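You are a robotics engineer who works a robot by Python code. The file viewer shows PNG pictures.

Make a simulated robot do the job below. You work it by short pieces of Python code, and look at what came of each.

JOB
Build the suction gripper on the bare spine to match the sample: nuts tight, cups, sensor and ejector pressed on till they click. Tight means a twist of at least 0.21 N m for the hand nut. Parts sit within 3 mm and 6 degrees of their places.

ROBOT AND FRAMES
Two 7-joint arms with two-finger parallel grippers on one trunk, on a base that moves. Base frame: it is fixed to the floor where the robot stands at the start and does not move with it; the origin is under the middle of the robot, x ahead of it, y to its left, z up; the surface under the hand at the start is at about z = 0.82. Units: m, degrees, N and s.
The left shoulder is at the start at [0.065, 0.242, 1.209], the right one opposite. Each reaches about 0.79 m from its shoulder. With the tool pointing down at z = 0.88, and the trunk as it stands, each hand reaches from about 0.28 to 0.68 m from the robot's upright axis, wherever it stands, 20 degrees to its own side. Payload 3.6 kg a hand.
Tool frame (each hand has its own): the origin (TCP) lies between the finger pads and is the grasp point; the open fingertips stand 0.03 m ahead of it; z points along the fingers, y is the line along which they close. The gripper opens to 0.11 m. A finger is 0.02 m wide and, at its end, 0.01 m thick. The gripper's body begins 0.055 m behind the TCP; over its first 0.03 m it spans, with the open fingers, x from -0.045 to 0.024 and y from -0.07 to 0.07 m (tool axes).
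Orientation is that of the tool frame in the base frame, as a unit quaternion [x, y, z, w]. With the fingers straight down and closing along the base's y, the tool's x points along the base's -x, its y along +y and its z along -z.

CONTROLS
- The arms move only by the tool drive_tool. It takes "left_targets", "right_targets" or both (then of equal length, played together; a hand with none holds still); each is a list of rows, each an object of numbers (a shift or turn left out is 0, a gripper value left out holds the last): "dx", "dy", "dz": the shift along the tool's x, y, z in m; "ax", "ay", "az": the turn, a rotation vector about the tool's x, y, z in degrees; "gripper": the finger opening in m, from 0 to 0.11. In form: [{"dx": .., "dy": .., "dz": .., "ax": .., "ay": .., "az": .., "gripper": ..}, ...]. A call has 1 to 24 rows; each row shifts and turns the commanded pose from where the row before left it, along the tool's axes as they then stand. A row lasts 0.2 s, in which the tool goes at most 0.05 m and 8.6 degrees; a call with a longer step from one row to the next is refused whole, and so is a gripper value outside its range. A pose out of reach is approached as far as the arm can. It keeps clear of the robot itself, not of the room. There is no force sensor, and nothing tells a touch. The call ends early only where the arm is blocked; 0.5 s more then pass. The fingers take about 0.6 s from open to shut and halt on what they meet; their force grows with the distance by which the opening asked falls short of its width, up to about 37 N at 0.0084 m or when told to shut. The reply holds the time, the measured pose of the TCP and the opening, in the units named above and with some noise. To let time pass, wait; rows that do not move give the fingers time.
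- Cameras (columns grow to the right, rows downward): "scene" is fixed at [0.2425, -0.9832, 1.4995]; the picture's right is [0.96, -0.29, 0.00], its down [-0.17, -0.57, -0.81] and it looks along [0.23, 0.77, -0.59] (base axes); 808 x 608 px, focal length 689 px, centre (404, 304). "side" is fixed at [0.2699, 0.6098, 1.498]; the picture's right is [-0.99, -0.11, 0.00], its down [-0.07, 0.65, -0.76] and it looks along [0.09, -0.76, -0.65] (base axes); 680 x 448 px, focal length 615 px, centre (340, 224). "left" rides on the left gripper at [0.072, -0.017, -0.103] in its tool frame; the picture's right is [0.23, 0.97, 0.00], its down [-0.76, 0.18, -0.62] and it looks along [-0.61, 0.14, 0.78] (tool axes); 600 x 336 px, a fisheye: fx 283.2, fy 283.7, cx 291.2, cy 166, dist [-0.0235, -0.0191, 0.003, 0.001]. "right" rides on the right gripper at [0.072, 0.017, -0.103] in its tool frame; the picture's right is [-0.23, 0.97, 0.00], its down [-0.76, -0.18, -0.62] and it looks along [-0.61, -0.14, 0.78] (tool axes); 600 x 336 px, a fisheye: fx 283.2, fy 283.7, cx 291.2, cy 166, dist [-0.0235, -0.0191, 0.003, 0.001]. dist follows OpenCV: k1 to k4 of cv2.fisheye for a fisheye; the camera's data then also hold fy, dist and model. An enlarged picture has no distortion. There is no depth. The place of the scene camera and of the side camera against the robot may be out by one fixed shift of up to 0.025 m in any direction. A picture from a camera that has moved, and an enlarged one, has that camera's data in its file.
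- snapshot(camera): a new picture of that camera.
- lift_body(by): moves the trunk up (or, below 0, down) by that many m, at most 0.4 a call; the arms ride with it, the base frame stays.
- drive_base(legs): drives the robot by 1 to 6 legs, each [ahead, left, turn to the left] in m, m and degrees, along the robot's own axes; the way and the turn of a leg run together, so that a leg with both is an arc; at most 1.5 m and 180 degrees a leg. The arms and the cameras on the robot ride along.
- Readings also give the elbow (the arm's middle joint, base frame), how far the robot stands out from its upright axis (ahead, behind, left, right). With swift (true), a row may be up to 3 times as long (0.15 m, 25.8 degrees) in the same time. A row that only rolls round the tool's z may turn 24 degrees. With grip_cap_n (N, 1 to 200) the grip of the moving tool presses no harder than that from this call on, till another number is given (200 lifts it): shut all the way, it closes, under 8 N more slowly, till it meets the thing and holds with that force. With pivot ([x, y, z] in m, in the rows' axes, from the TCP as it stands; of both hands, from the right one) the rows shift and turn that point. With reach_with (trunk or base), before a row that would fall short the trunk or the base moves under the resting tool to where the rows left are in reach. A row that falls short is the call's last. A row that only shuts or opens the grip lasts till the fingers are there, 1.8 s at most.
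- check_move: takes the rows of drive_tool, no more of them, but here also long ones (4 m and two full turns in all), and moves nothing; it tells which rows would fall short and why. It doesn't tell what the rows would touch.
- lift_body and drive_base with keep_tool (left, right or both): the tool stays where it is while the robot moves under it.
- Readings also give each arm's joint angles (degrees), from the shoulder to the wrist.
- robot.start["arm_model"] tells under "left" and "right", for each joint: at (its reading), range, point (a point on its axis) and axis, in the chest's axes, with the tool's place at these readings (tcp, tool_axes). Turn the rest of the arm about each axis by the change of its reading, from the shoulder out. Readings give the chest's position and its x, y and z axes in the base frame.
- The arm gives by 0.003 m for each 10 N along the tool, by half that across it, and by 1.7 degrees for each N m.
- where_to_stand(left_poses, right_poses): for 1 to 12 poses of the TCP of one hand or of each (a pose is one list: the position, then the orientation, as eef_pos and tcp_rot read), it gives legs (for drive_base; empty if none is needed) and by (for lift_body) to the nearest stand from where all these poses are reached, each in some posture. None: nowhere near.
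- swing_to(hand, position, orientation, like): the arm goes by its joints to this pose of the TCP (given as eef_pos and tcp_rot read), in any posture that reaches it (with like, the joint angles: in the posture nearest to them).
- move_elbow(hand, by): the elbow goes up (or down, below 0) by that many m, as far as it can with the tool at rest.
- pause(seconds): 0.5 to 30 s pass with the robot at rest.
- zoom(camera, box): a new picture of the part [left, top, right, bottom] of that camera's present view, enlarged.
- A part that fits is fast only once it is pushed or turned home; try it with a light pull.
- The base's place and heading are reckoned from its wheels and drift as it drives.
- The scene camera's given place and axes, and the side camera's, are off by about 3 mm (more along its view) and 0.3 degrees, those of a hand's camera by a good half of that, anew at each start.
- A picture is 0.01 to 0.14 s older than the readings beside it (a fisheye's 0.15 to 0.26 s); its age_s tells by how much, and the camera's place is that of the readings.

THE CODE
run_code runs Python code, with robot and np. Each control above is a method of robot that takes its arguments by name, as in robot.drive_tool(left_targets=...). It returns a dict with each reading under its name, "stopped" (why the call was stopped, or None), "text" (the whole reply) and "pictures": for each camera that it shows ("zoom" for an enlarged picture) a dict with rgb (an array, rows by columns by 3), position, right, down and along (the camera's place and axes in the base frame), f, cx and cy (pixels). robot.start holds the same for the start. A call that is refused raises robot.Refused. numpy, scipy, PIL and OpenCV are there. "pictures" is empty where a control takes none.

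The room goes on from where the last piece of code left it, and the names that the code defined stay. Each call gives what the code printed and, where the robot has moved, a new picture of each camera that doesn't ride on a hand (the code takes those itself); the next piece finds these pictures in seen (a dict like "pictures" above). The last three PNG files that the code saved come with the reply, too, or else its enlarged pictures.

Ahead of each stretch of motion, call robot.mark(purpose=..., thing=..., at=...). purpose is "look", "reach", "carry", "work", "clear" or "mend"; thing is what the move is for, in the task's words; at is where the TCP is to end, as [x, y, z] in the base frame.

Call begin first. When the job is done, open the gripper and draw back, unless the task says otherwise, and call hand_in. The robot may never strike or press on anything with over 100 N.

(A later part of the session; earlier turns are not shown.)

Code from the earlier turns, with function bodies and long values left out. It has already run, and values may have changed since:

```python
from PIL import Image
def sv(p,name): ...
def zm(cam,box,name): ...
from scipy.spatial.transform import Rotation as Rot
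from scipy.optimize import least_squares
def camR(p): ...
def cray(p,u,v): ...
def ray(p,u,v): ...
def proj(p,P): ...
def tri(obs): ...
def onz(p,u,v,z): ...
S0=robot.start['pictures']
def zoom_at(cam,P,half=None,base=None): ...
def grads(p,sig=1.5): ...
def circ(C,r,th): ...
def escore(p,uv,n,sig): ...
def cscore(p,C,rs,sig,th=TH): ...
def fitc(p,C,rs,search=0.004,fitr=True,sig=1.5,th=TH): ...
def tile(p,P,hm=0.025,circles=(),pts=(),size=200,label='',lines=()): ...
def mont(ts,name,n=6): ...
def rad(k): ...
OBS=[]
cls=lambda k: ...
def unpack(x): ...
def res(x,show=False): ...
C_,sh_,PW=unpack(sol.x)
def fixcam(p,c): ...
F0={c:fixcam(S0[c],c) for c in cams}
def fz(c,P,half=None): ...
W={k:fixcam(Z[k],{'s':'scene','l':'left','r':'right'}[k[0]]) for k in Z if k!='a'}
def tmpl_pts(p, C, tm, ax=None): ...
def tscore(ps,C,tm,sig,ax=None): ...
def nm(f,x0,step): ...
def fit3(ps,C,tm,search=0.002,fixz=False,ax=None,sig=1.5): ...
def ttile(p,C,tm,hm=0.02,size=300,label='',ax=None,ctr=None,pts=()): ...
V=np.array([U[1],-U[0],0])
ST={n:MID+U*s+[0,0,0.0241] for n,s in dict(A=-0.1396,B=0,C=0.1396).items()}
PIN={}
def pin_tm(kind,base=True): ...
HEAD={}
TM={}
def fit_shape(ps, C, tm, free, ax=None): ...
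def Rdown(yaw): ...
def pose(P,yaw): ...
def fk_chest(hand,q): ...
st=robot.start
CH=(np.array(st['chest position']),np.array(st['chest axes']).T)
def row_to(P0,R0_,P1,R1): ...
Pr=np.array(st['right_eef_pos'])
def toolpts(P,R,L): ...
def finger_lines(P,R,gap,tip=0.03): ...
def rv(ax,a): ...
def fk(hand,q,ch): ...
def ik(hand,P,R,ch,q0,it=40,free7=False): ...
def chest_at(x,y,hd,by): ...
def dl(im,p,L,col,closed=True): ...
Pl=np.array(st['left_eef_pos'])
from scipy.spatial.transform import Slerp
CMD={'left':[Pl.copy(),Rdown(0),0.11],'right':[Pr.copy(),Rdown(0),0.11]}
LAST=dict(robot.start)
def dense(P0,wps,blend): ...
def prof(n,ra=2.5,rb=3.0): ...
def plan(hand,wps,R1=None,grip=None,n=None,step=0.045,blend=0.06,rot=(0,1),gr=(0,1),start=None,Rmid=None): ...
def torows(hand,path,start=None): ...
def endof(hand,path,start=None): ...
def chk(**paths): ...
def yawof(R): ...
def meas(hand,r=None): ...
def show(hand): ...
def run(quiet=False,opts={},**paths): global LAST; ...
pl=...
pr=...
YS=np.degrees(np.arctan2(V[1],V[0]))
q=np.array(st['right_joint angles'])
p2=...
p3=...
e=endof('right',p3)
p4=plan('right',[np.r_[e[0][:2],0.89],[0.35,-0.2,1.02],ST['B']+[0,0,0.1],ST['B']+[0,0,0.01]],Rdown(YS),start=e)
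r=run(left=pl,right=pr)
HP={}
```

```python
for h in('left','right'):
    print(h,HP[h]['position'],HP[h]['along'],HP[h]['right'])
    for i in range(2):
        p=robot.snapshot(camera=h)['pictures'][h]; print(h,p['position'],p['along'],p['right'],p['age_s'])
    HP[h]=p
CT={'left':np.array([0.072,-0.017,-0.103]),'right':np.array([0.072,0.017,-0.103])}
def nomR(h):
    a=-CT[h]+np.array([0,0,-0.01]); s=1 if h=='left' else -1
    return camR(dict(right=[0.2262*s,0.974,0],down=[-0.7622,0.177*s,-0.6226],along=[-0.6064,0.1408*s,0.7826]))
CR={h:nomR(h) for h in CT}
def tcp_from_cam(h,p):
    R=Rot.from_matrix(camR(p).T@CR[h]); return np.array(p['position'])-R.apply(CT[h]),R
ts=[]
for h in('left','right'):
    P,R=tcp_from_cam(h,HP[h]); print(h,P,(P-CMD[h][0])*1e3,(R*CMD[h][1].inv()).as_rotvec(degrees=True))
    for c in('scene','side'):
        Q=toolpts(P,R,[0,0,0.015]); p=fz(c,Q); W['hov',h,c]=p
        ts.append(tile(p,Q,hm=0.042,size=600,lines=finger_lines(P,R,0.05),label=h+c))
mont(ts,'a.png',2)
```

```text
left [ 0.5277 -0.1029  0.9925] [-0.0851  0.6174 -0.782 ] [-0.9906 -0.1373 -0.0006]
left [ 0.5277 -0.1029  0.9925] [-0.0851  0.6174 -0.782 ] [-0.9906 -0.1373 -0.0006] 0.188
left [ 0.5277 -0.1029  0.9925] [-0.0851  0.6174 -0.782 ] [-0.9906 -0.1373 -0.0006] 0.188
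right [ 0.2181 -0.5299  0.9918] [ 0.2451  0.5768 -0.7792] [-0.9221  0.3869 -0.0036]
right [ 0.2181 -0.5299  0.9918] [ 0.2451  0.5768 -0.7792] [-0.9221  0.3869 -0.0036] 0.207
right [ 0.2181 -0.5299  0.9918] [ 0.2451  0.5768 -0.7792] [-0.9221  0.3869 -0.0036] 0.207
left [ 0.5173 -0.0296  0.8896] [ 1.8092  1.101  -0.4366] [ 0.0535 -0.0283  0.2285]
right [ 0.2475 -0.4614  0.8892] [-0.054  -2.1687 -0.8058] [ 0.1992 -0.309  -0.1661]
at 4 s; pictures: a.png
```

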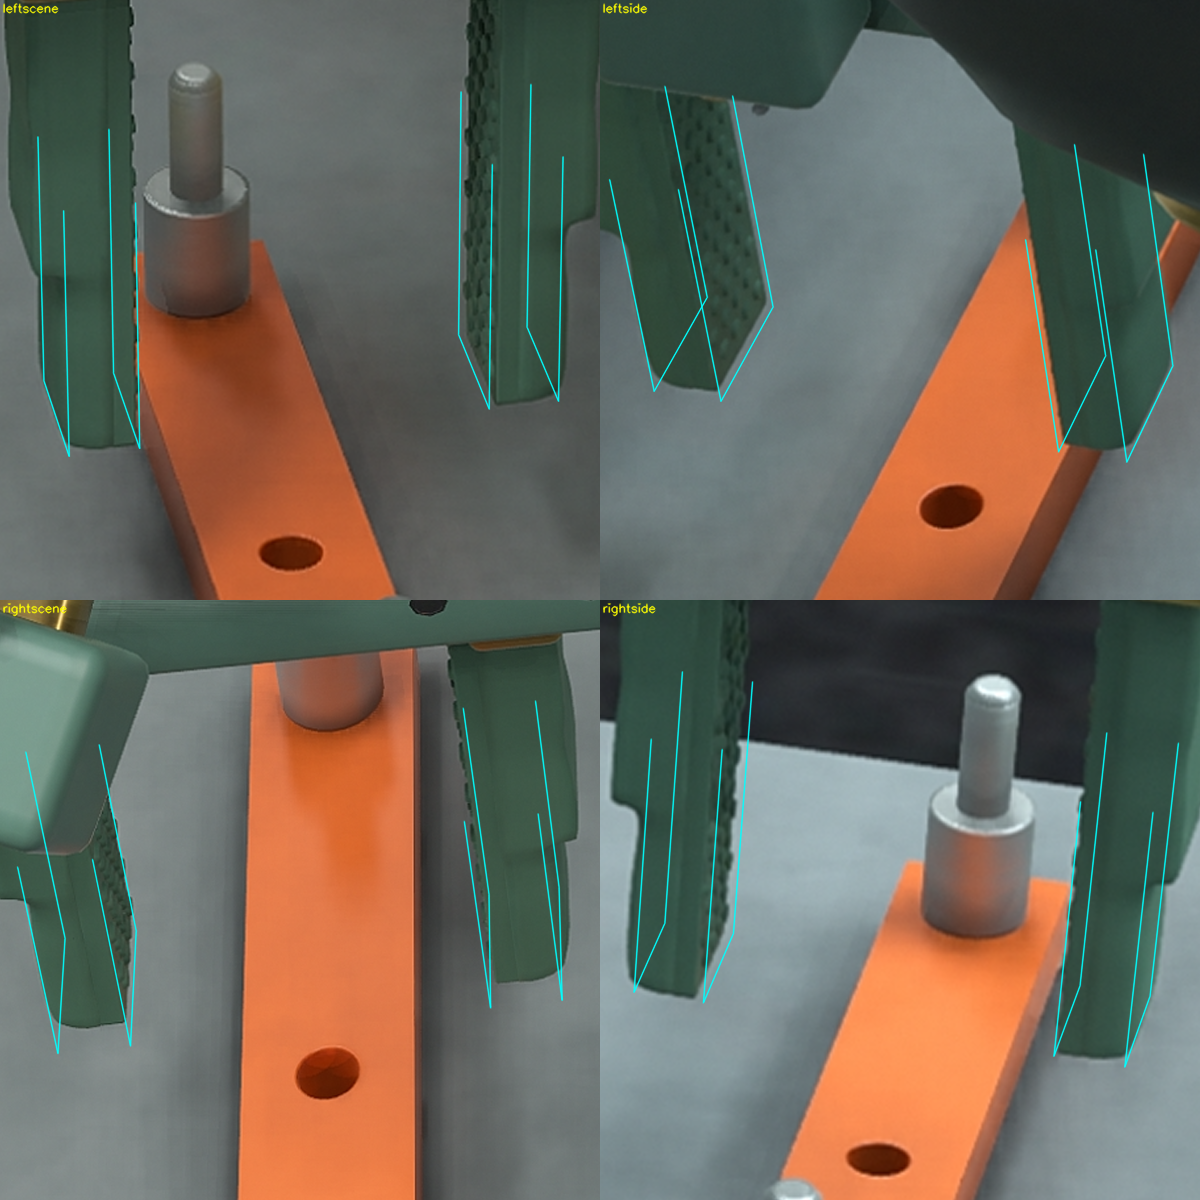

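```python
def fit2(p,C,tm,search=0.002,ax=None,sig=None):
    C=np.array(C,float); d=C-p['position']; dist=np.linalg.norm(d); d/=dist
    a=np.cross(d,[0,0,1.]); a/=np.linalg.norm(a); b=np.cross(d,a)
    mmpx=np.linalg.norm(proj(p,C+a*1e-3)-proj(p,C))
    sig=sig or 1.5; s0=max(sig*2,round(mmpx*search*1e3/5*0.7,0))
    g=np.linspace(-search,search,11)*1e3; f=lambda x,sg:-tscore([p],C+(a*x[0]+b*x[1])/1e3,tm,sg,ax)
    x=min(((u,v) for u in g for v in g),key=lambda x:f(x,s0))
    for sg,st in((s0,search*200),(sig*2,0.1),(sig,0.05)): r=nm(lambda x:f(x,sg),x,st); x=r.x
    return C+(a*x[0]+b*x[1])/1e3,-r.fun
TM.update(brass=[('c',0,0.00425),('c',0,0.0113)],white=[('c',0,0.0032),('c',0,0.0094)],nut=[('c',0,0.0044)],blue=[('c',0,0.0209)],red=[('c',0,0.01495)],
  holeO=[('c',0,0.0045)],holeG=[('c',0,0.0045)],holeE=[('c',0,0.0084)],holeS=[('c',0,0.0064)],pinO=pin_tm('O'),pinG=pin_tm('G'),stud=[('y',-0.011,-0.003,0.0039),('c',0,0.003)])
def tmof(k):
    for a in TM:
        if k.startswith(a): return TM[a]
for n in PIN: PW['pin'+n]=PIN[n]
for n in ST: PW['stud'+n]=ST[n]
# hand-eye state: X = mount error (in camera frame), Y = base->world
HX={h:np.r_[camR(S0[h])@C_[h][0],C_[h][1]] for h in('left','right')}
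YB=np.zeros(6)
def b2w(P,Y=None): Y=YB if Y is None else Y; return Rot.from_rotvec(Y[3:]).apply(np.array(P)-PIV)+PIV+Y[:3]
def w2b(P,Y=None): Y=YB if Y is None else Y; return Rot.from_rotvec(Y[3:]).inv().apply(np.array(P)-PIV-Y[:3])+PIV
PIV=np.array([0.4,-0.15,0.9])
def campose(pos,Rc,X,Y):
    return b2w(pos+Rc.T@X[:3],Y), Rot.from_rotvec(X[3:]).as_matrix()@Rc@Rot.from_rotvec(Y[3:]).as_matrix().T
def fixhand(p,h):
    q={a:p[a] for a in('rgb','f','cx','cy','fy','dist','model') if a in p}
    q['position'],R=campose(np.array(p['position']),camR(p),HX[h],YB); q['right'],q['down'],q['along']=R
    q['raw']=(np.array(p['position']),camR(p)); return q
def hsnap(h): return fixhand(robot.snapshot(camera=h)['pictures'][h],h)
def hz(h,P,base,hm=0.025):
    d=np.linalg.norm(np.array(P)-base['position']); half=float(np.clip(hm*283/d,28,150))
    return fixhand(zoom_at(h,P,half,base=base),h)
HOBS=[(c,0,0,np.array(S0[c]['position']),camR(S0[c]),PW[k].copy(),d,k) for c,k,d in OBS if c in('left','right')]
NV=[0]; STAND=0
def observe(h,keys,search=0.002,base=None):
    base=base or hsnap(h); ts=[];ob=[]; NV[0]+=1
    for k in keys:
        tm=tmof(k); ctr=PW[k]+([0,0,0.018] if k.startswith('pin') else 0)
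        hm=0.026 if k.startswith(('pin','blue','sensor','ejector')) else 0.018
        p=hz(h,ctr,base,hm); C,s=fit2(p,PW[k],tm,search)
        ob.append((h,STAND,NV[0],*p['raw'],PW[k].copy(),cray(p,*proj(p,C)),k)); ts.append(ttile(p,C,tm,hm=hm,size=200,label=k,ctr=ctr+C-PW[k]))
        print(k,np.round((C-PW[k])*1e3,2),round(s,2),end='; ')
    print(); return ob,ts
o1,t1=observe('right',['holeO2','pinO2b','white2','red2','blue2','brass4'],0.003)
o2,t2=observe('left',['holeO1','pinO1b','holeE'],0.003)
mont(t1+t2,'a.png')
```

```text
holeO2 [-0.48 -1.47 -0.74] 4.33; pinO2b [-0.12 -0.9  -0.83] 2.03; white2 [ 0.57 -1.61 -0.54] 3.82; red2 [ 0.88 -2.05 -0.15] 2.74; blue2 [ 0.87 -2.48  0.12] 3.94; brass4 [ 0.16 -3.05  0.26] 4.29; 
holeO1 [-0.26  1.36  0.64] 4.21; pinO1b [-0.18  0.86  0.78] 1.7; holeE [0.22 1.07 0.44] 4.12;
at 4 s; pictures: a.png
```

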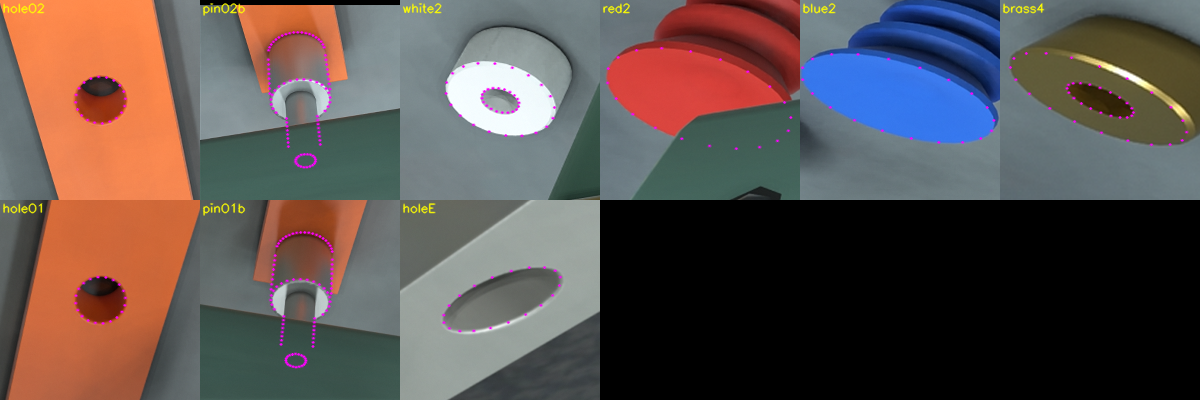

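```python
HOBS+=o1+o2
YS_={0:np.zeros(6)}
def handeye(sp=0.0004,sr=0.06,verbose=True,apply=True):
    global YB
    views=sorted({(o[0],o[2]) for o in HOBS}); stands=sorted({o[1] for o in HOBS})
    def un(x):
        X={'left':x[0:6],'right':x[6:12]}; Y={s:x[12+6*i:18+6*i] for i,s in enumerate(stands)}; o=12+6*len(stands)
        return X,Y,{v:x[o+6*i:o+6*i+6] for i,v in enumerate(views)}
    grp={v:[o for o in HOBS if (o[0],o[2])==v] for v in views}
    def rs(x,ret=False):
        X,Y,N=un(x); r=[];er={}
        for v,os in grp.items():
            h,s,_,pos,Rc=os[0][:5]; n=N[v]
            P,R=campose(pos+n[:3],Rc@Rot.from_rotvec(n[3:]).as_matrix().T,X[h],Y[s])
            w=(np.array([o[5] for o in os])-P)@R.T; L=np.linalg.norm(w,axis=1)[:,None]; e=w-np.array([o[6] for o in os])*L
            r+=list(e.ravel()/0.00012); er[v]=np.linalg.norm(e,axis=1)
            r+=list(n[:3]/sp)+list(n[3:]/np.radians(sr))
        for h in X: r+=list(X[h][:3]/0.0015)+list(X[h][3:]/np.radians(0.2))
        for s in Y: r+=list(Y[s]/(np.r_[[0.003]*3,[0.002]*3] if s==0 else np.r_[0.03,0.03,0.003,0.002,0.002,0.05]))
        return er if ret else np.array(r)
    x0=np.r_[HX['left'],HX['right'],np.concatenate([YS_.get(s,YB) for s in stands]),np.zeros(6*len(views))]
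    sol=least_squares(rs,x0,x_scale=0.001,loss='soft_l1',f_scale=2); X,Y,N=un(sol.x); er=rs(sol.x,True)
    if verbose:
        for h in X: print(h,'mount (tool axes) mm',np.round(CR[h].T@X[h][:3]*1e3,2),np.round(np.degrees(CR[h].T@X[h][3:]),2))
        for s in Y: print('Y',s,np.round(Y[s][:3]*1e3,2),np.round(np.degrees(Y[s][3:]),3))
        for v in views[-14:]: print(v,np.round(N[v][:3]*1e3,2),np.round(np.degrees(N[v][3:]),2),'res',np.round(er[v]*1e3,2)[:8])
    if apply:
        HX.update(X); YS_.update(Y); YB=Y[stands[-1]]
handeye()
```

```text
left mount (tool axes) mm [ 1.03 -0.71 -0.24] [0.14 0.05 0.28]
right mount (tool axes) mm [-1.11 -0.57  0.34] [0.01 0.12 0.09]
Y 0 [ 0.25  0.32 -0.12] [-0.01   0.002 -0.101]
('left', 0) [ 0.39 -0.26  0.08] [-0.01 -0.03  0.01] res [0.04 0.1  0.15 0.04 0.05 0.04 0.04 0.11]
('left', 2) [-0.25 -0.46 -0.07] [-0.02  0.02  0.01] res [0.14 0.09 0.03]
('right', 0) [-0.5   0.2   0.22] [-0.01 -0.   -0.08] res [0.11 0.1  0.02 0.03 0.09 0.09 0.09 0.02]
('right', 1) [ 0.35  0.56 -0.24] [0.01 0.01 0.09] res [0.04 0.01 0.05 0.07 0.03 0.02]
at 4 s; pictures: none, as the robot has not moved
```

```python
def locate(h,ob,sp=0.0006,sr=0.1):
    pos,Rc=ob[0][3:5]
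    def rs(n):
        P,R=campose(pos+n[:3],Rc@Rot.from_rotvec(n[3:]).as_matrix().T,HX[h],YB)
        w=(np.array([o[5] for o in ob])-P)@R.T; e=w-np.array([o[6] for o in ob])*np.linalg.norm(w,axis=1)[:,None]
        return np.r_[e.ravel()/0.00012,n[:3]/sp,n[3:]/np.radians(sr)]
    n=least_squares(rs,np.zeros(6),x_scale=0.001,loss='soft_l1',f_scale=2).x
    Rn=Rc@Rot.from_rotvec(n[3:]).as_matrix().T
    R=Rot.from_matrix(Rn.T@CR[h]); P=pos+n[:3]-R.apply(CT[h])
    return b2w(P),Rot.from_rotvec(YB[3:])*R
def tcpW(h,base):
    pos,Rc=base['raw']; R=Rot.from_matrix(Rc.T@CR[h]); return b2w(pos-R.apply(CT[h])),Rot.from_rotvec(YB[3:])*R
def mk(purpose,thing,path): robot.mark(purpose=purpose,thing=thing,at=[round(float(v),4) for v in path[-1][0]])
def griprow(h,g): return [(CMD[h][0],CMD[h][1],g)]
ZT=0.8212; TIP=0.0295
paths={}
for h,ob,b in(('left',o2,'O1'),('right',o1,'O2')):
    P,R=locate(h,ob); print(h,P,yawof(R))
    tgt=np.r_[PW['hole'+b][:2],0.8332-0.0058+TIP]
    dyaw=HEAD[b]-yawof(R); Pn=CMD[h][0]+tgt-P
    paths[h]=plan(h,[np.r_[Pn[:2],CMD[h][0][2]-0.012],Pn],Rot.from_euler('z',dyaw,degrees=True)*CMD[h][1],n=5,grip=0.042)
mk('reach','the two orange cross bars',paths['left']); run(**paths)
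ts=[]
for h in('left','right'):
    b=hsnap(h); P,R=tcpW(h,b); print(h,P,yawof(R))
    for c in('scene','side'):
        Q=toolpts(P,R,[0,0,0.02]); p=fz(c,Q)
        ts.append(tile(p,Q,hm=0.036,size=500,lines=finger_lines(P,R,0.042,TIP),label=h+c))
mont(ts,'a.png',2)
```

```text
left [ 0.5175 -0.03    0.8893] 84.72237419081792
right [ 0.2475 -0.4602  0.8889] 80.30490642653425
left t 5.2 P [ 0.5156 -0.0286  0.8573] err mm [ 2.1  2.8 -0.3] rot err [-0.08  0.08  0.44] gap 0.042 q [89.8, -2.7, -111.4, 60.9, -109.3, 80.3, -53.7] elbow [0.3763, 0.2001, 1.1555] chest [0.0462, -0.0008, 1.2083]
right t 5.2 P [ 0.246  -0.4576  0.8591] err mm [-1.7  0.7  1.1] rot err [ 0.22 -0.26 -0.22] gap 0.0421 q [64.8, 101.9, -97.5, 126.6, 86.8, -64.1, -32.3] elbow [0.0347, -0.5537, 1.2224] chest [0.0462, -0.0008, 1.2083]
left [ 0.5153 -0.0298  0.8592] 84.83698695703914
right [ 0.2464 -0.4597  0.8574] 80.2447742637658
at 5 s; pictures: scene, side, a.png
```

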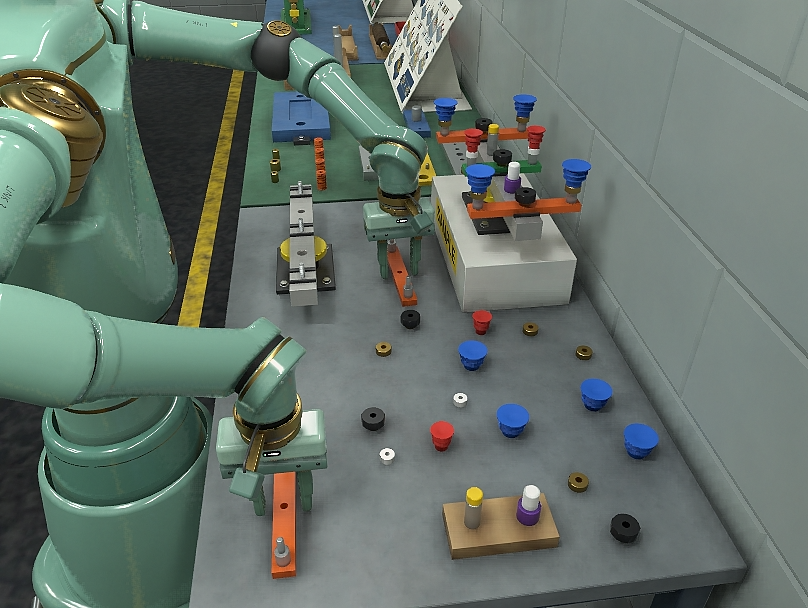

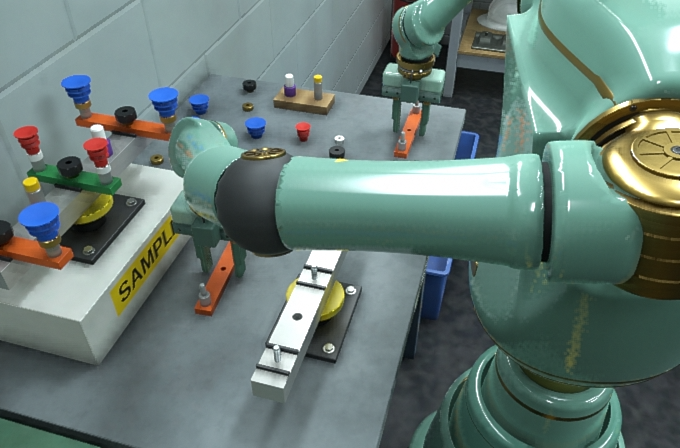

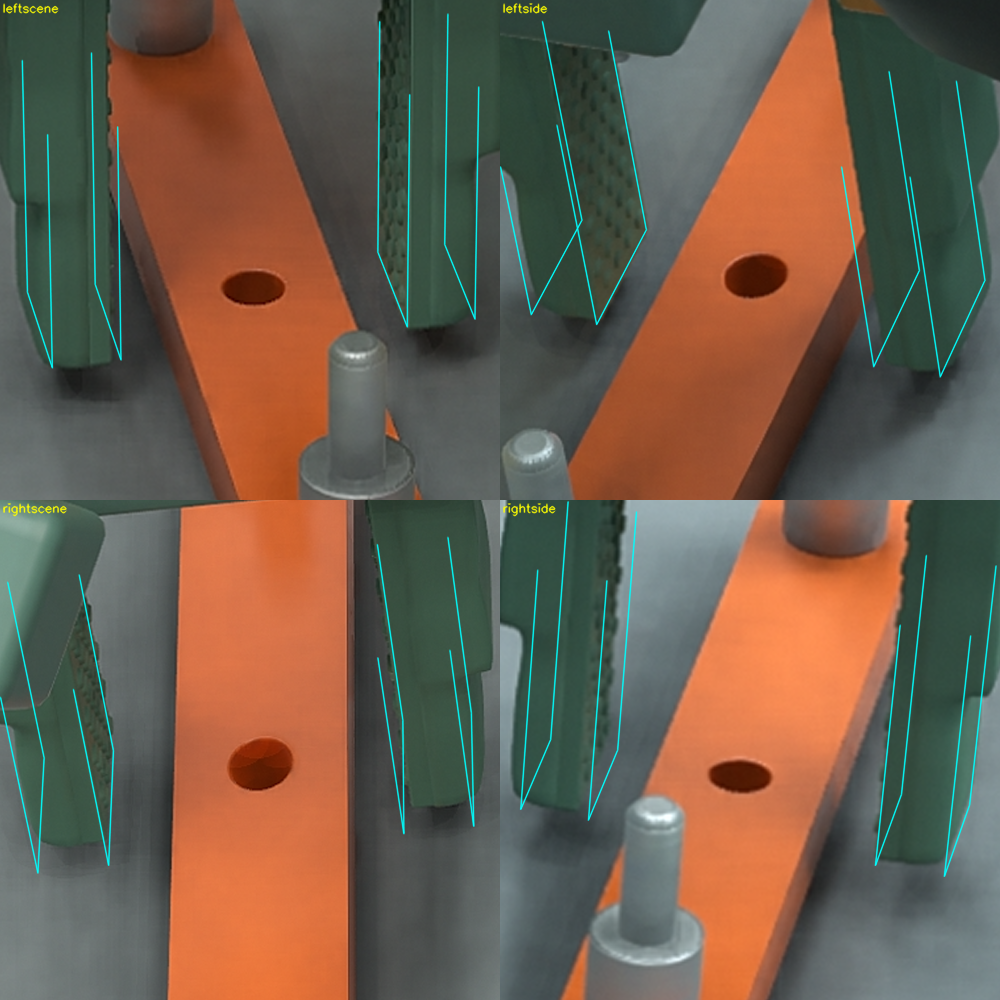

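```python
o1,t1=observe('right',['holeO2','pinO2b','white2','brass4','blue2'],0.003)
o2,t2=observe('left',['holeO1','pinO1b'],0.003)
mont(t1+t2,'b.png')
ts=[];FP={}
for h,ob in(('left',o2),('right',o1)):
    P,R=locate(h,ob,0.001); print(h,P,yawof(R),(R*Rdown(yawof(R)).inv()).as_rotvec(degrees=True)); FP[h]=(P,R)
    for c in('scene','side'):
      for s in(-1,1):
        Q=toolpts(P,R,[0,s*0.024,0.025]); p=fz(c,Q); W['tip',h,c,s]=p
        ts.append(tile(p,Q,hm=0.016,size=320,lines=finger_lines(P,R,0.042,0.028),label=h+c))
mont(ts,'a.png',4)
```

```text
holeO2 [-0.37 -0.88 -0.56] 3.94; pinO2b [-0.18 -0.67 -0.8 ] 0.99; white2 [-0.23 -0.66 -0.86] 3.01; brass4 [-0.21 -0.95 -0.65] 4.25; blue2 [ 0.   -0.85 -0.85] 4.2; 
holeO1 [0.88 0.89 0.43] 3.9; pinO1b [-1.91  0.78  0.94] 0.66; 
left [ 0.5156 -0.0302  0.8581] 84.03598607763516 [-0.1224  0.0909 -0.0001]
right [ 0.2467 -0.459   0.8582] 80.28386065111556 [ 0.1392 -0.2938 -0.0004]
at 5 s; pictures: b.png, a.png
```

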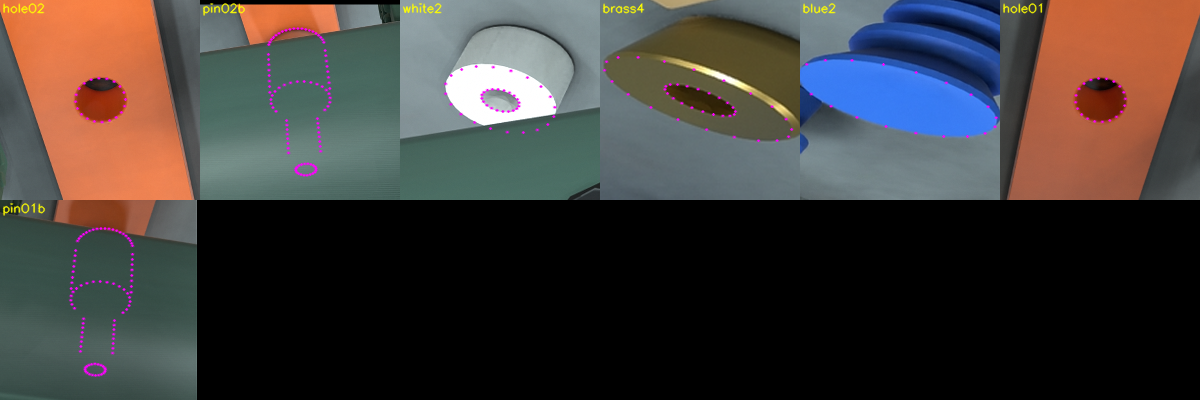

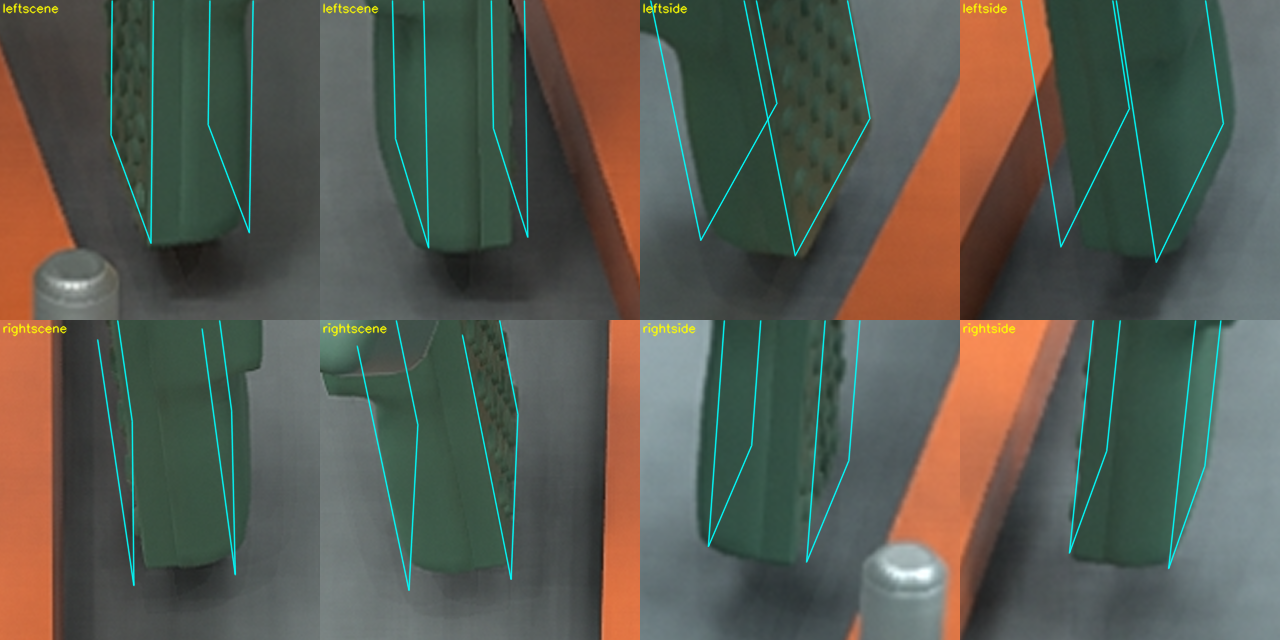

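```python
TIP=0.029
HOBS+=[o for o in o1 if o[7]!='pinO2b']+[o2[0]]
paths={h:[(CMD[h][0]+[dx,0,-0.0017],CMD[h][1],0.034),(CMD[h][0]+[dx,0,-0.0017],CMD[h][1],0.0)] for h,dx in(('left',0),('right',0.0005))}
mk('reach','the two orange cross bars',paths['left']); run(**paths)
HB={h:hsnap(h) for h in paths}
ts=[]
for h,b in(('left','O1'),('right','O2')):
    for c in('scene','side'):
        p=fz(c,PW['hole'+b]); ts.append(ttile(p,PW['hole'+b],TM['holeO'],hm=0.03,size=400,label=h+c))
    p=hz(h,PW['hole'+b],HB[h],0.03); W['grip',h]=p; ts.append(ttile(p,PW['hole'+b],TM['holeO'],hm=0.03,size=400,label=h))
mont(ts,'a.png',3)
```

```text
left t 5.8 P [ 0.5139 -0.0296  0.8572] err mm [0.4 1.8 1.3] rot err [ 0.01  0.16 -0.21] gap 0.0241 q [89.7, -2.8, -111.4, 60.7, -109.1, 80.3, -54.4] elbow [0.3698, 0.1993, 1.1541] chest [0.0456, -0.0003, 1.2091]
right t 5.8 P [ 0.2465 -0.4575  0.8586] err mm [-1.7  0.8  2.3] rot err [ 0.22 -0.26 -0.31] gap 0.0244 q [64.7, 101.7, -97.4, 126.4, 86.8, -64.1, -32.2] elbow [0.0349, -0.5508, 1.224] chest [0.0456, -0.0003, 1.2091]
at 6 s; pictures: scene, side, a.png
```

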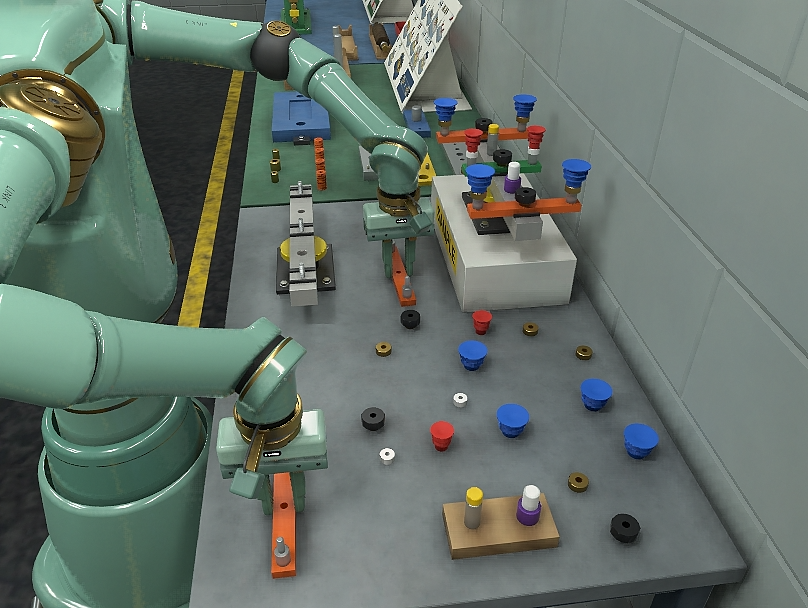

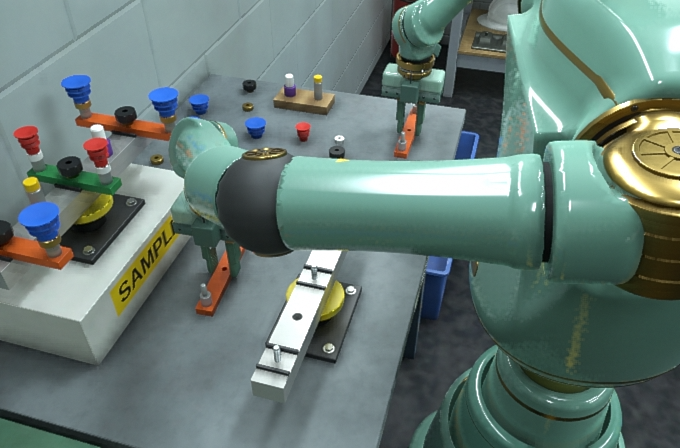

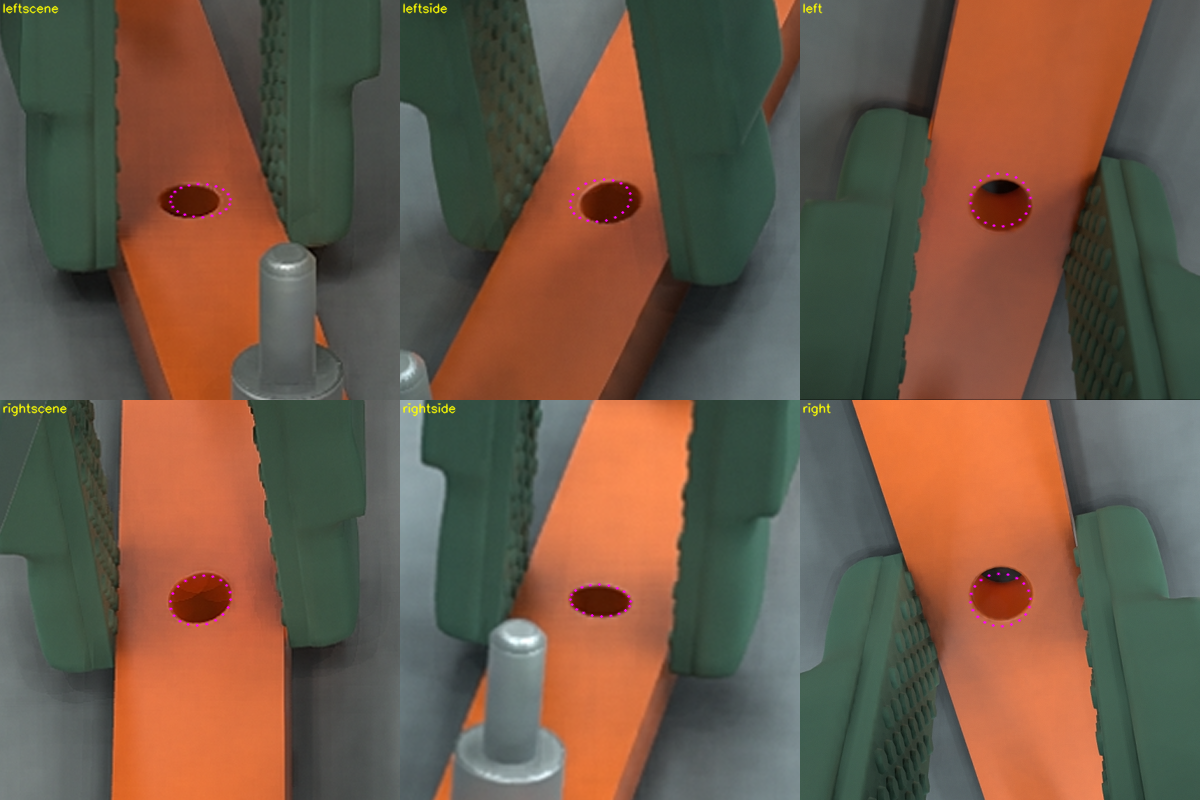

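```python
P0=CMD['left'][0]; hov=ST['C']+[-0.001,-0.001,0.044]
p=plan('left',[np.r_[P0[:2],0.97],hov+[0.02,-0.025,0.04],hov],Rdown(YS),rot=(0.22,0.88),blend=0.06)
chk(left=p); mk('carry','orange cross bar',p); run(left=p)
def bar_measure(kind,C,head,cs=('scene','side'),search=0.004,ends=(-1,1),use=None):
    L=0.07175 if kind=='O' else 0.05178; e=np.array([np.cos(np.radians(head)),np.sin(np.radians(head)),0]); out=[];ts=[]
    for s in ends:
        Q=C+s*L*e; ps=[fz(c,Q+[0,0,0.018]) for c in (use[s] if use else cs)]; tm=TM['pin'+kind]
        X=fit3(ps,Q,tm,search,fixz=len(ps)==1); out.append(X); ts+=[ttile(p,X,tm,hm=0.03,size=300,ctr=X+[0,0,0.015]) for p in ps]
    if len(out)==2:
        d=out[1]-out[0]; print('pins',out,'mid',(out[0]+out[1])/2,'len',round(np.linalg.norm(d),4),'head',round(np.degrees(np.arctan2(d[1],d[0])),2),'slope',round(np.degrees(np.arcsin(d[2]/np.linalg.norm(d))),2))
    return out,ts
b=hsnap('left'); P,R=tcpW('left',b); print(P,yawof(R))
o,ts=bar_measure('O',P-[0,0,0.0235],YS); mont(ts,'a.png',4); sv(b,'b.png'); print(ST['C'])
```

```text
left 20 rows: every row is in reach
left t 10.1 P [0.3858 0.1775 0.9668] err mm [ 0.3  1.1 -2.2] rot err [-0.13 -0.22  0.15] gap 0.0241 q [116.3, 41.8, -122.0, 125.2, -111.6, 78.4, -132.3] elbow [0.3063, 0.4309, 1.2695] chest [0.046, -0.0001, 1.209]
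[0.3859 0.1791 0.9682] -9.529378718508978
pins [array([0.3157, 0.1904, 0.9411]), array([0.4585, 0.1717, 0.9398])] mid [0.3871 0.1811 0.9404] len 0.1441 head -7.47 slope -0.51
[0.3865 0.1774 0.925 ]
at 10 s; pictures: scene, side, a.png, b.png
```

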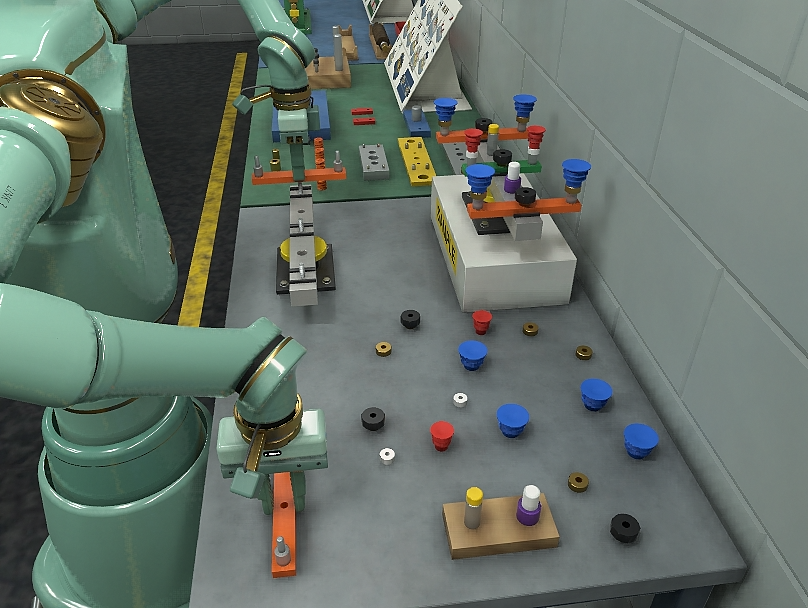

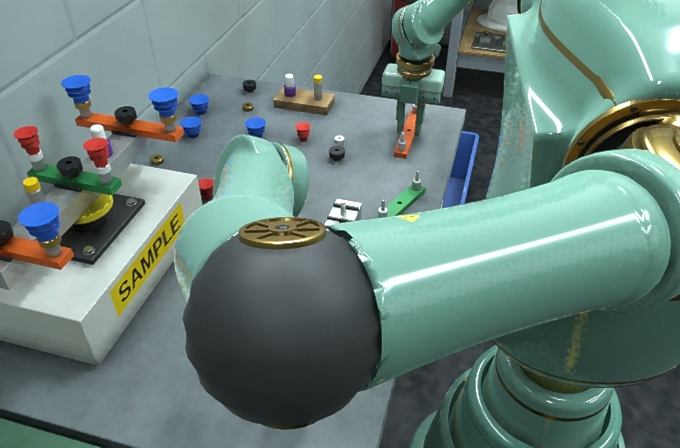

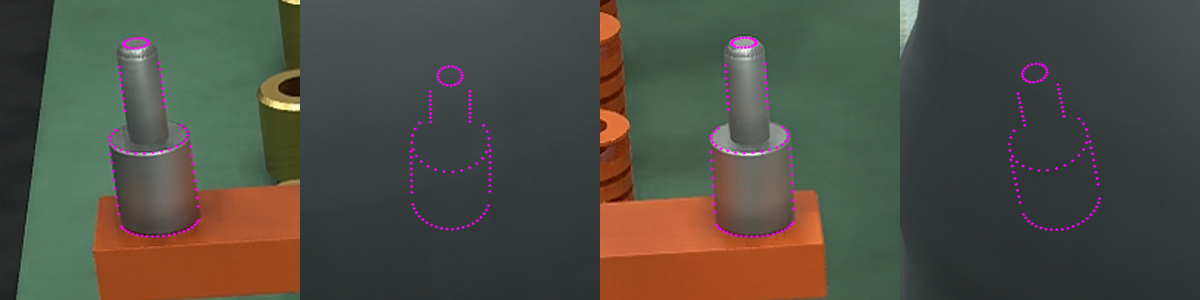

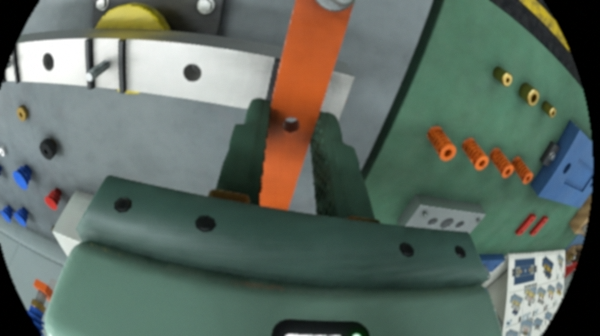

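```python
CORR={}
def fixhand(p,h):
    q={a:p[a] for a in('rgb','f','cx','cy','fy','dist','model') if a in p}
    pos,Rc=np.array(p['position']),camR(p); q['raw']=(pos,Rc); q['hand']=h
    if h in CORR and np.allclose(CORR[h][0],pos,atol=1e-7):
        n=CORR[h][1]; pos=pos+n[:3]; Rc=Rc@Rot.from_rotvec(n[3:]).as_matrix().T
    q['position'],R=campose(pos,Rc,HX[h],YB); q['right'],q['down'],q['along']=R
    return q
def refix(q):
    p=dict(q); p['position']=q['raw'][0]; p['right'],p['down'],p['along']=q['raw'][1]; return fixhand(p,q['hand'])
def locate(h,ob,sp=0.001,sr=0.12):
    pos,Rc=ob[0][3:5]
    def rs(n):
        P,R=campose(pos+n[:3],Rc@Rot.from_rotvec(n[3:]).as_matrix().T,HX[h],YB)
        w=(np.array([o[5] for o in ob])-P)@R.T; e=w-np.array([o[6] for o in ob])*np.linalg.norm(w,axis=1)[:,None]
        return np.r_[e.ravel()/0.00012,n[:3]/sp,n[3:]/np.radians(sr)]
    s=least_squares(rs,np.zeros(6),x_scale=0.001,loss='soft_l1',f_scale=1.5); n=s.x; CORR[h]=(pos,n)
    er=np.linalg.norm(s.fun[:-6].reshape(-1,3),axis=1)*0.12
    Rn=Rc@Rot.from_rotvec(n[3:]).as_matrix().T
    R=Rot.from_matrix(Rn.T@CR[h]); P=b2w(pos+n[:3]-R.apply(CT[h])); R=Rot.from_rotvec(YB[3:])*R
    print('locate: shift',np.round(n[:3]*1e3,2),np.round(np.degrees(n[3:]),2),'res',np.round(er,2),'TCP',P,'yaw',round(yawof(R),2),'tilt',np.round((R*Rdown(yawof(R)).inv()).as_rotvec(degrees=True)[:2],2))
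    return P,R
ob,ts=observe('left',['holeS','holeE','studB','brass1','nut1','red1'],0.003)
P,R=locate('left',ob); b=hsnap('left')
ph=hz('left',P-[0,0,0.0245],b,0.02); Ch,_=fit2(ph,P-[0,0,0.0245],TM['holeO'],0.003); ts.append(ttile(ph,Ch,TM['holeO'],size=200))
def bar_solve(kind,rays,x0):
    # rays: (which (-1,0,1), picture, point on the ray)
    L=0.07175 if kind=='O' else 0.05178
    def pt(x,s): return x[:3]+s*L*np.array([np.cos(x[3])*np.cos(x[4]),np.sin(x[3])*np.cos(x[4]),np.sin(x[4])])
    def rs(x):
        r=[]
        for s,p,Q in rays:
            d=Q-p['position']; d/=np.linalg.norm(d); w=pt(x,s)-p['position']; r+=list((w-d*(w@d))/1e-4)
        return np.r_[r,(x[3]-x0[3])/np.radians(0.3),x[4]/np.radians(0.4)]
    s=least_squares(rs,x0,x_scale=0.001); print('bar',s.x[:3],'head',round(np.degrees(s.x[3]),2),'slope',round(np.degrees(s.x[4]),2),'res',np.round(np.linalg.norm(s.fun[:-2].reshape(-1,3),axis=1)*0.1,2)); return s.x
x=bar_solve('O',[(-1,F0['scene'],o[0]),(1,F0['scene'],o[1]),(0,ph,Ch)],np.r_[Ch,np.radians(yawof(R)),0]); print(R.inv().apply(x[:3]-P), (x[:3]-ST['C'])*1e3)
mont(ts,'a.png',7)
```

```text
holeS [-0.57  4.33 -1.87] 3.79; holeE [-0.42  2.31 -2.85] 6.42; studB [-0.19  2.94 -2.76] 4.49; brass1 [-0.12  2.1  -3.47] 4.44; nut1 [ 0.49  2.46 -3.26] 5.29; red1 [ 0.93  2.53 -3.27] 4.13; 
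locate: shift [ 0.76 -4.26  0.21] [-0.17 -0.1  -0.03] res [0.06 0.11 0.05 0.12 0.07 0.01] TCP [0.3869 0.1745 0.9685] yaw -9.56 tilt [-0.12 -0.32]
bar [0.3863 0.1744 0.9438] head -9.26 slope 0.31 res [0.19 0.33 0.51]
[ 0.0007 -0.0002  0.0248] [-0.2505 -3.0455 18.7923]
at 10 s; pictures: a.png
```

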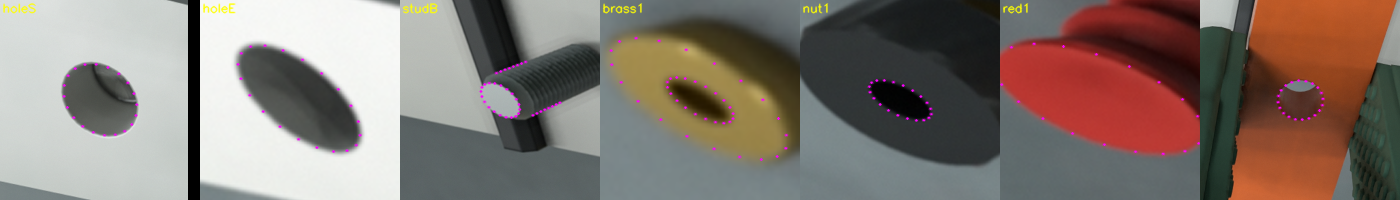

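```python
def pause(t=0.5):
    global LAST
    LAST=robot.pause(seconds=t); return LAST
pause(); show('left')
ob,ts=observe('left',['holeS','holeE','studB','brass1','nut1','red1'],0.004)
P,R=locate('left',ob); b=hsnap('left')
ph=hz('left',P-[0,0,0.0245],b,0.02); Ch,_=fit2(ph,P-[0,0,0.0245],TM['holeO'],0.003); ts.append(ttile(ph,Ch,TM['holeO'],size=200))
rays=[(0,ph,Ch)]
for s,Q in zip((-1,1),o):
    p=fz('scene',Q+[0,0,0.018]); X,_=fit2(p,Q,TM['pinO'],0.003); print(X-Q); rays.append((s,p,X)); ts.append(ttile(p,X,TM['pinO'],hm=0.03,size=200,ctr=X+[0,0,0.015]))
x=bar_solve('O',rays,np.r_[Ch,np.radians(yawof(R)),0]); print(R.inv().apply(x[:3]-P), (x[:3]-ST['C'])*1e3)
mont(ts,'a.png',5)
```

```text
left t 10.6 P [0.386  0.1773 0.9669] err mm [ 0.5  0.9 -2.1] rot err [-0.13 -0.22  0.15] gap 0.0241 q [116.3, 41.7, -122.0, 125.2, -111.6, 78.5, -132.3] elbow [0.3085, 0.4299, 1.2733] chest [0.046, -0.0001, 1.209]
holeS [ 0.39  3.05 -1.01] 3.79; holeE [ 0.43  1.37 -1.53] 6.46; studB [ 0.64  1.9  -1.5 ] 4.48; brass1 [ 0.56  1.36 -1.9 ] 4.45; nut1 [ 1.19  1.77 -1.67] 5.19; red1 [ 1.46  1.96 -1.57] 4.08; 
locate: shift [-0.03 -3.17 -0.75] [-0.13 -0.08 -0.04] res [0.04 0.1  0.05 0.24 0.1  0.04] TCP [0.3862 0.1755 0.9676] yaw -9.54 tilt [-0.07 -0.28]
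[0.0002 0.     0.0001]
[0.0002 0.     0.0001]
bar [0.3863 0.1755 0.9431] head -9.54 slope 0.46 res [0.24 0.1  0.14]
[ 0.     -0.      0.0245] [-0.2263 -1.9401 18.1669]
at 11 s; pictures: scene, side, a.png
```

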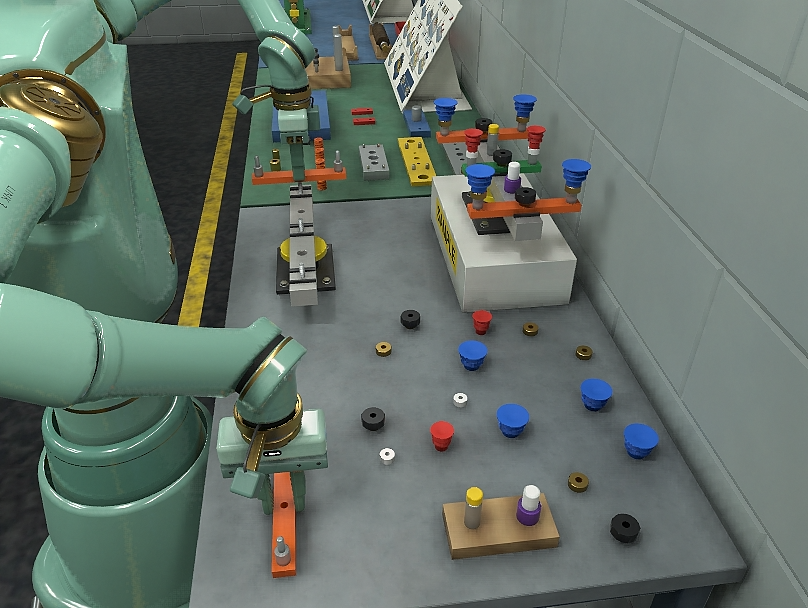

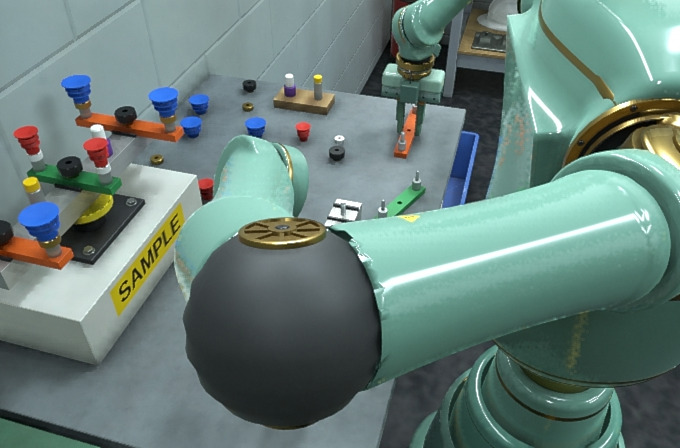

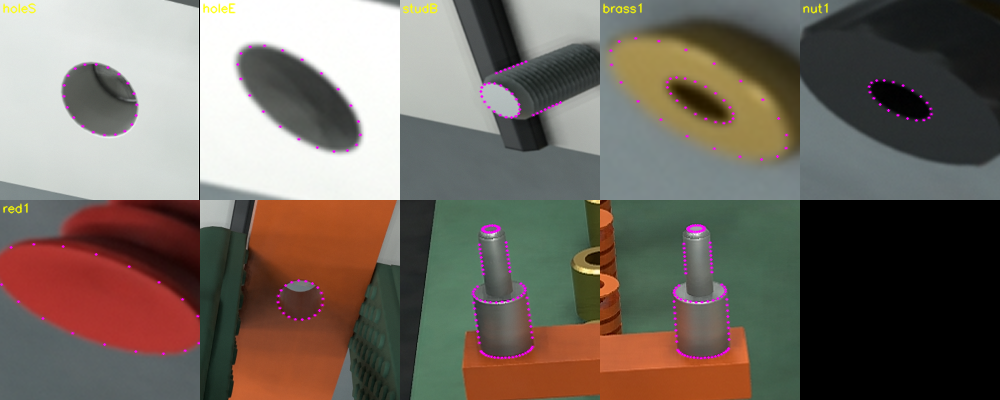

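```python
def hold(path,n=2): return list(path)+[(path[-1][0],path[-1][1],None)]*n
d=ST['C']-x[:3]; P0=CMD['left'][0]
p=hold(plan('left',[P0+[d[0],d[1],-0.002],P0+[d[0],d[1],-0.012]],n=6,blend=0.002),1)
mk('carry','orange cross bar',p); run(left=p)
def bar_check(h,kind,C,keys,use=('scene',),ends=(-1,1)):
    L=0.07175 if kind=='O' else 0.05178
    ob,ts=observe(h,keys,0.004); P,R=locate(h,ob); b=hsnap(h)
    if C is None: C=P-[0,0,0.0242]
    ph=hz(h,C,b,0.02); Ch,_=fit2(ph,C,TM['holeO'],0.003); ts.append(ttile(ph,Ch,TM['holeO'],size=200)); rays=[(0,ph,Ch)]
    e=R.apply([-1,0,0]); e[2]=0
    for c in use:
      for s in ends:
        Q=C+s*L*e; p=fz(c,Q+[0,0,0.018]); X,sc=fit2(p,Q,TM['pin'+kind],0.003); ts.append(ttile(p,X,TM['pin'+kind],hm=0.03,size=200,ctr=X+[0,0,0.015],label='%.1f'%sc))
        if sc>2: rays.append((s,p,X))
    x=bar_solve(kind,rays,np.r_[Ch,np.radians(yawof(R)),0]); print('in tool',R.inv().apply(x[:3]-P)); mont(ts,'a.png',5); return x,P,R,ob
x,P,R,ob=bar_check('left','O',None,['holeS','holeE','studB','nut1']); print((x[:3]-ST['C'])*1e3)
sv(hz('left',ST['C'],hsnap('left'),0.04),'b.png')
```

```text
left t 12.1 P [0.3855 0.1787 0.9564] err mm [-0.2  0.3 -0.6] rot err [-0.13 -0.22  0.15] gap 0.0241 q [115.1, 41.9, -122.8, 125.0, -112.9, 77.5, -131.8] elbow [0.3055, 0.4328, 1.2677] chest [0.046, -0.0001, 1.209]
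holeS [-0.84  1.43 -0.93] 3.92; holeE [-0.82  0.92 -1.39] 6.07; studB [-0.67  1.12 -1.38] 4.18; nut1 [-0.71  0.87 -1.96] 5.2; 
locate: shift [ 0.52 -1.24  0.71] [-0.08 -0.11  0.02] res [0.01 0.07 0.07 0.02] TCP [0.386  0.178  0.9578] yaw -9.57 tilt [-0.06 -0.3 ]
bar [0.3861 0.178  0.933 ] head -9.53 slope 0.39 res [0.03 0.07 0.05]
in tool [ 0.0001 -0.0001  0.0249]
[-0.4592  0.5162  7.9952]
at 12 s; pictures: scene, side, a.png, b.png
```

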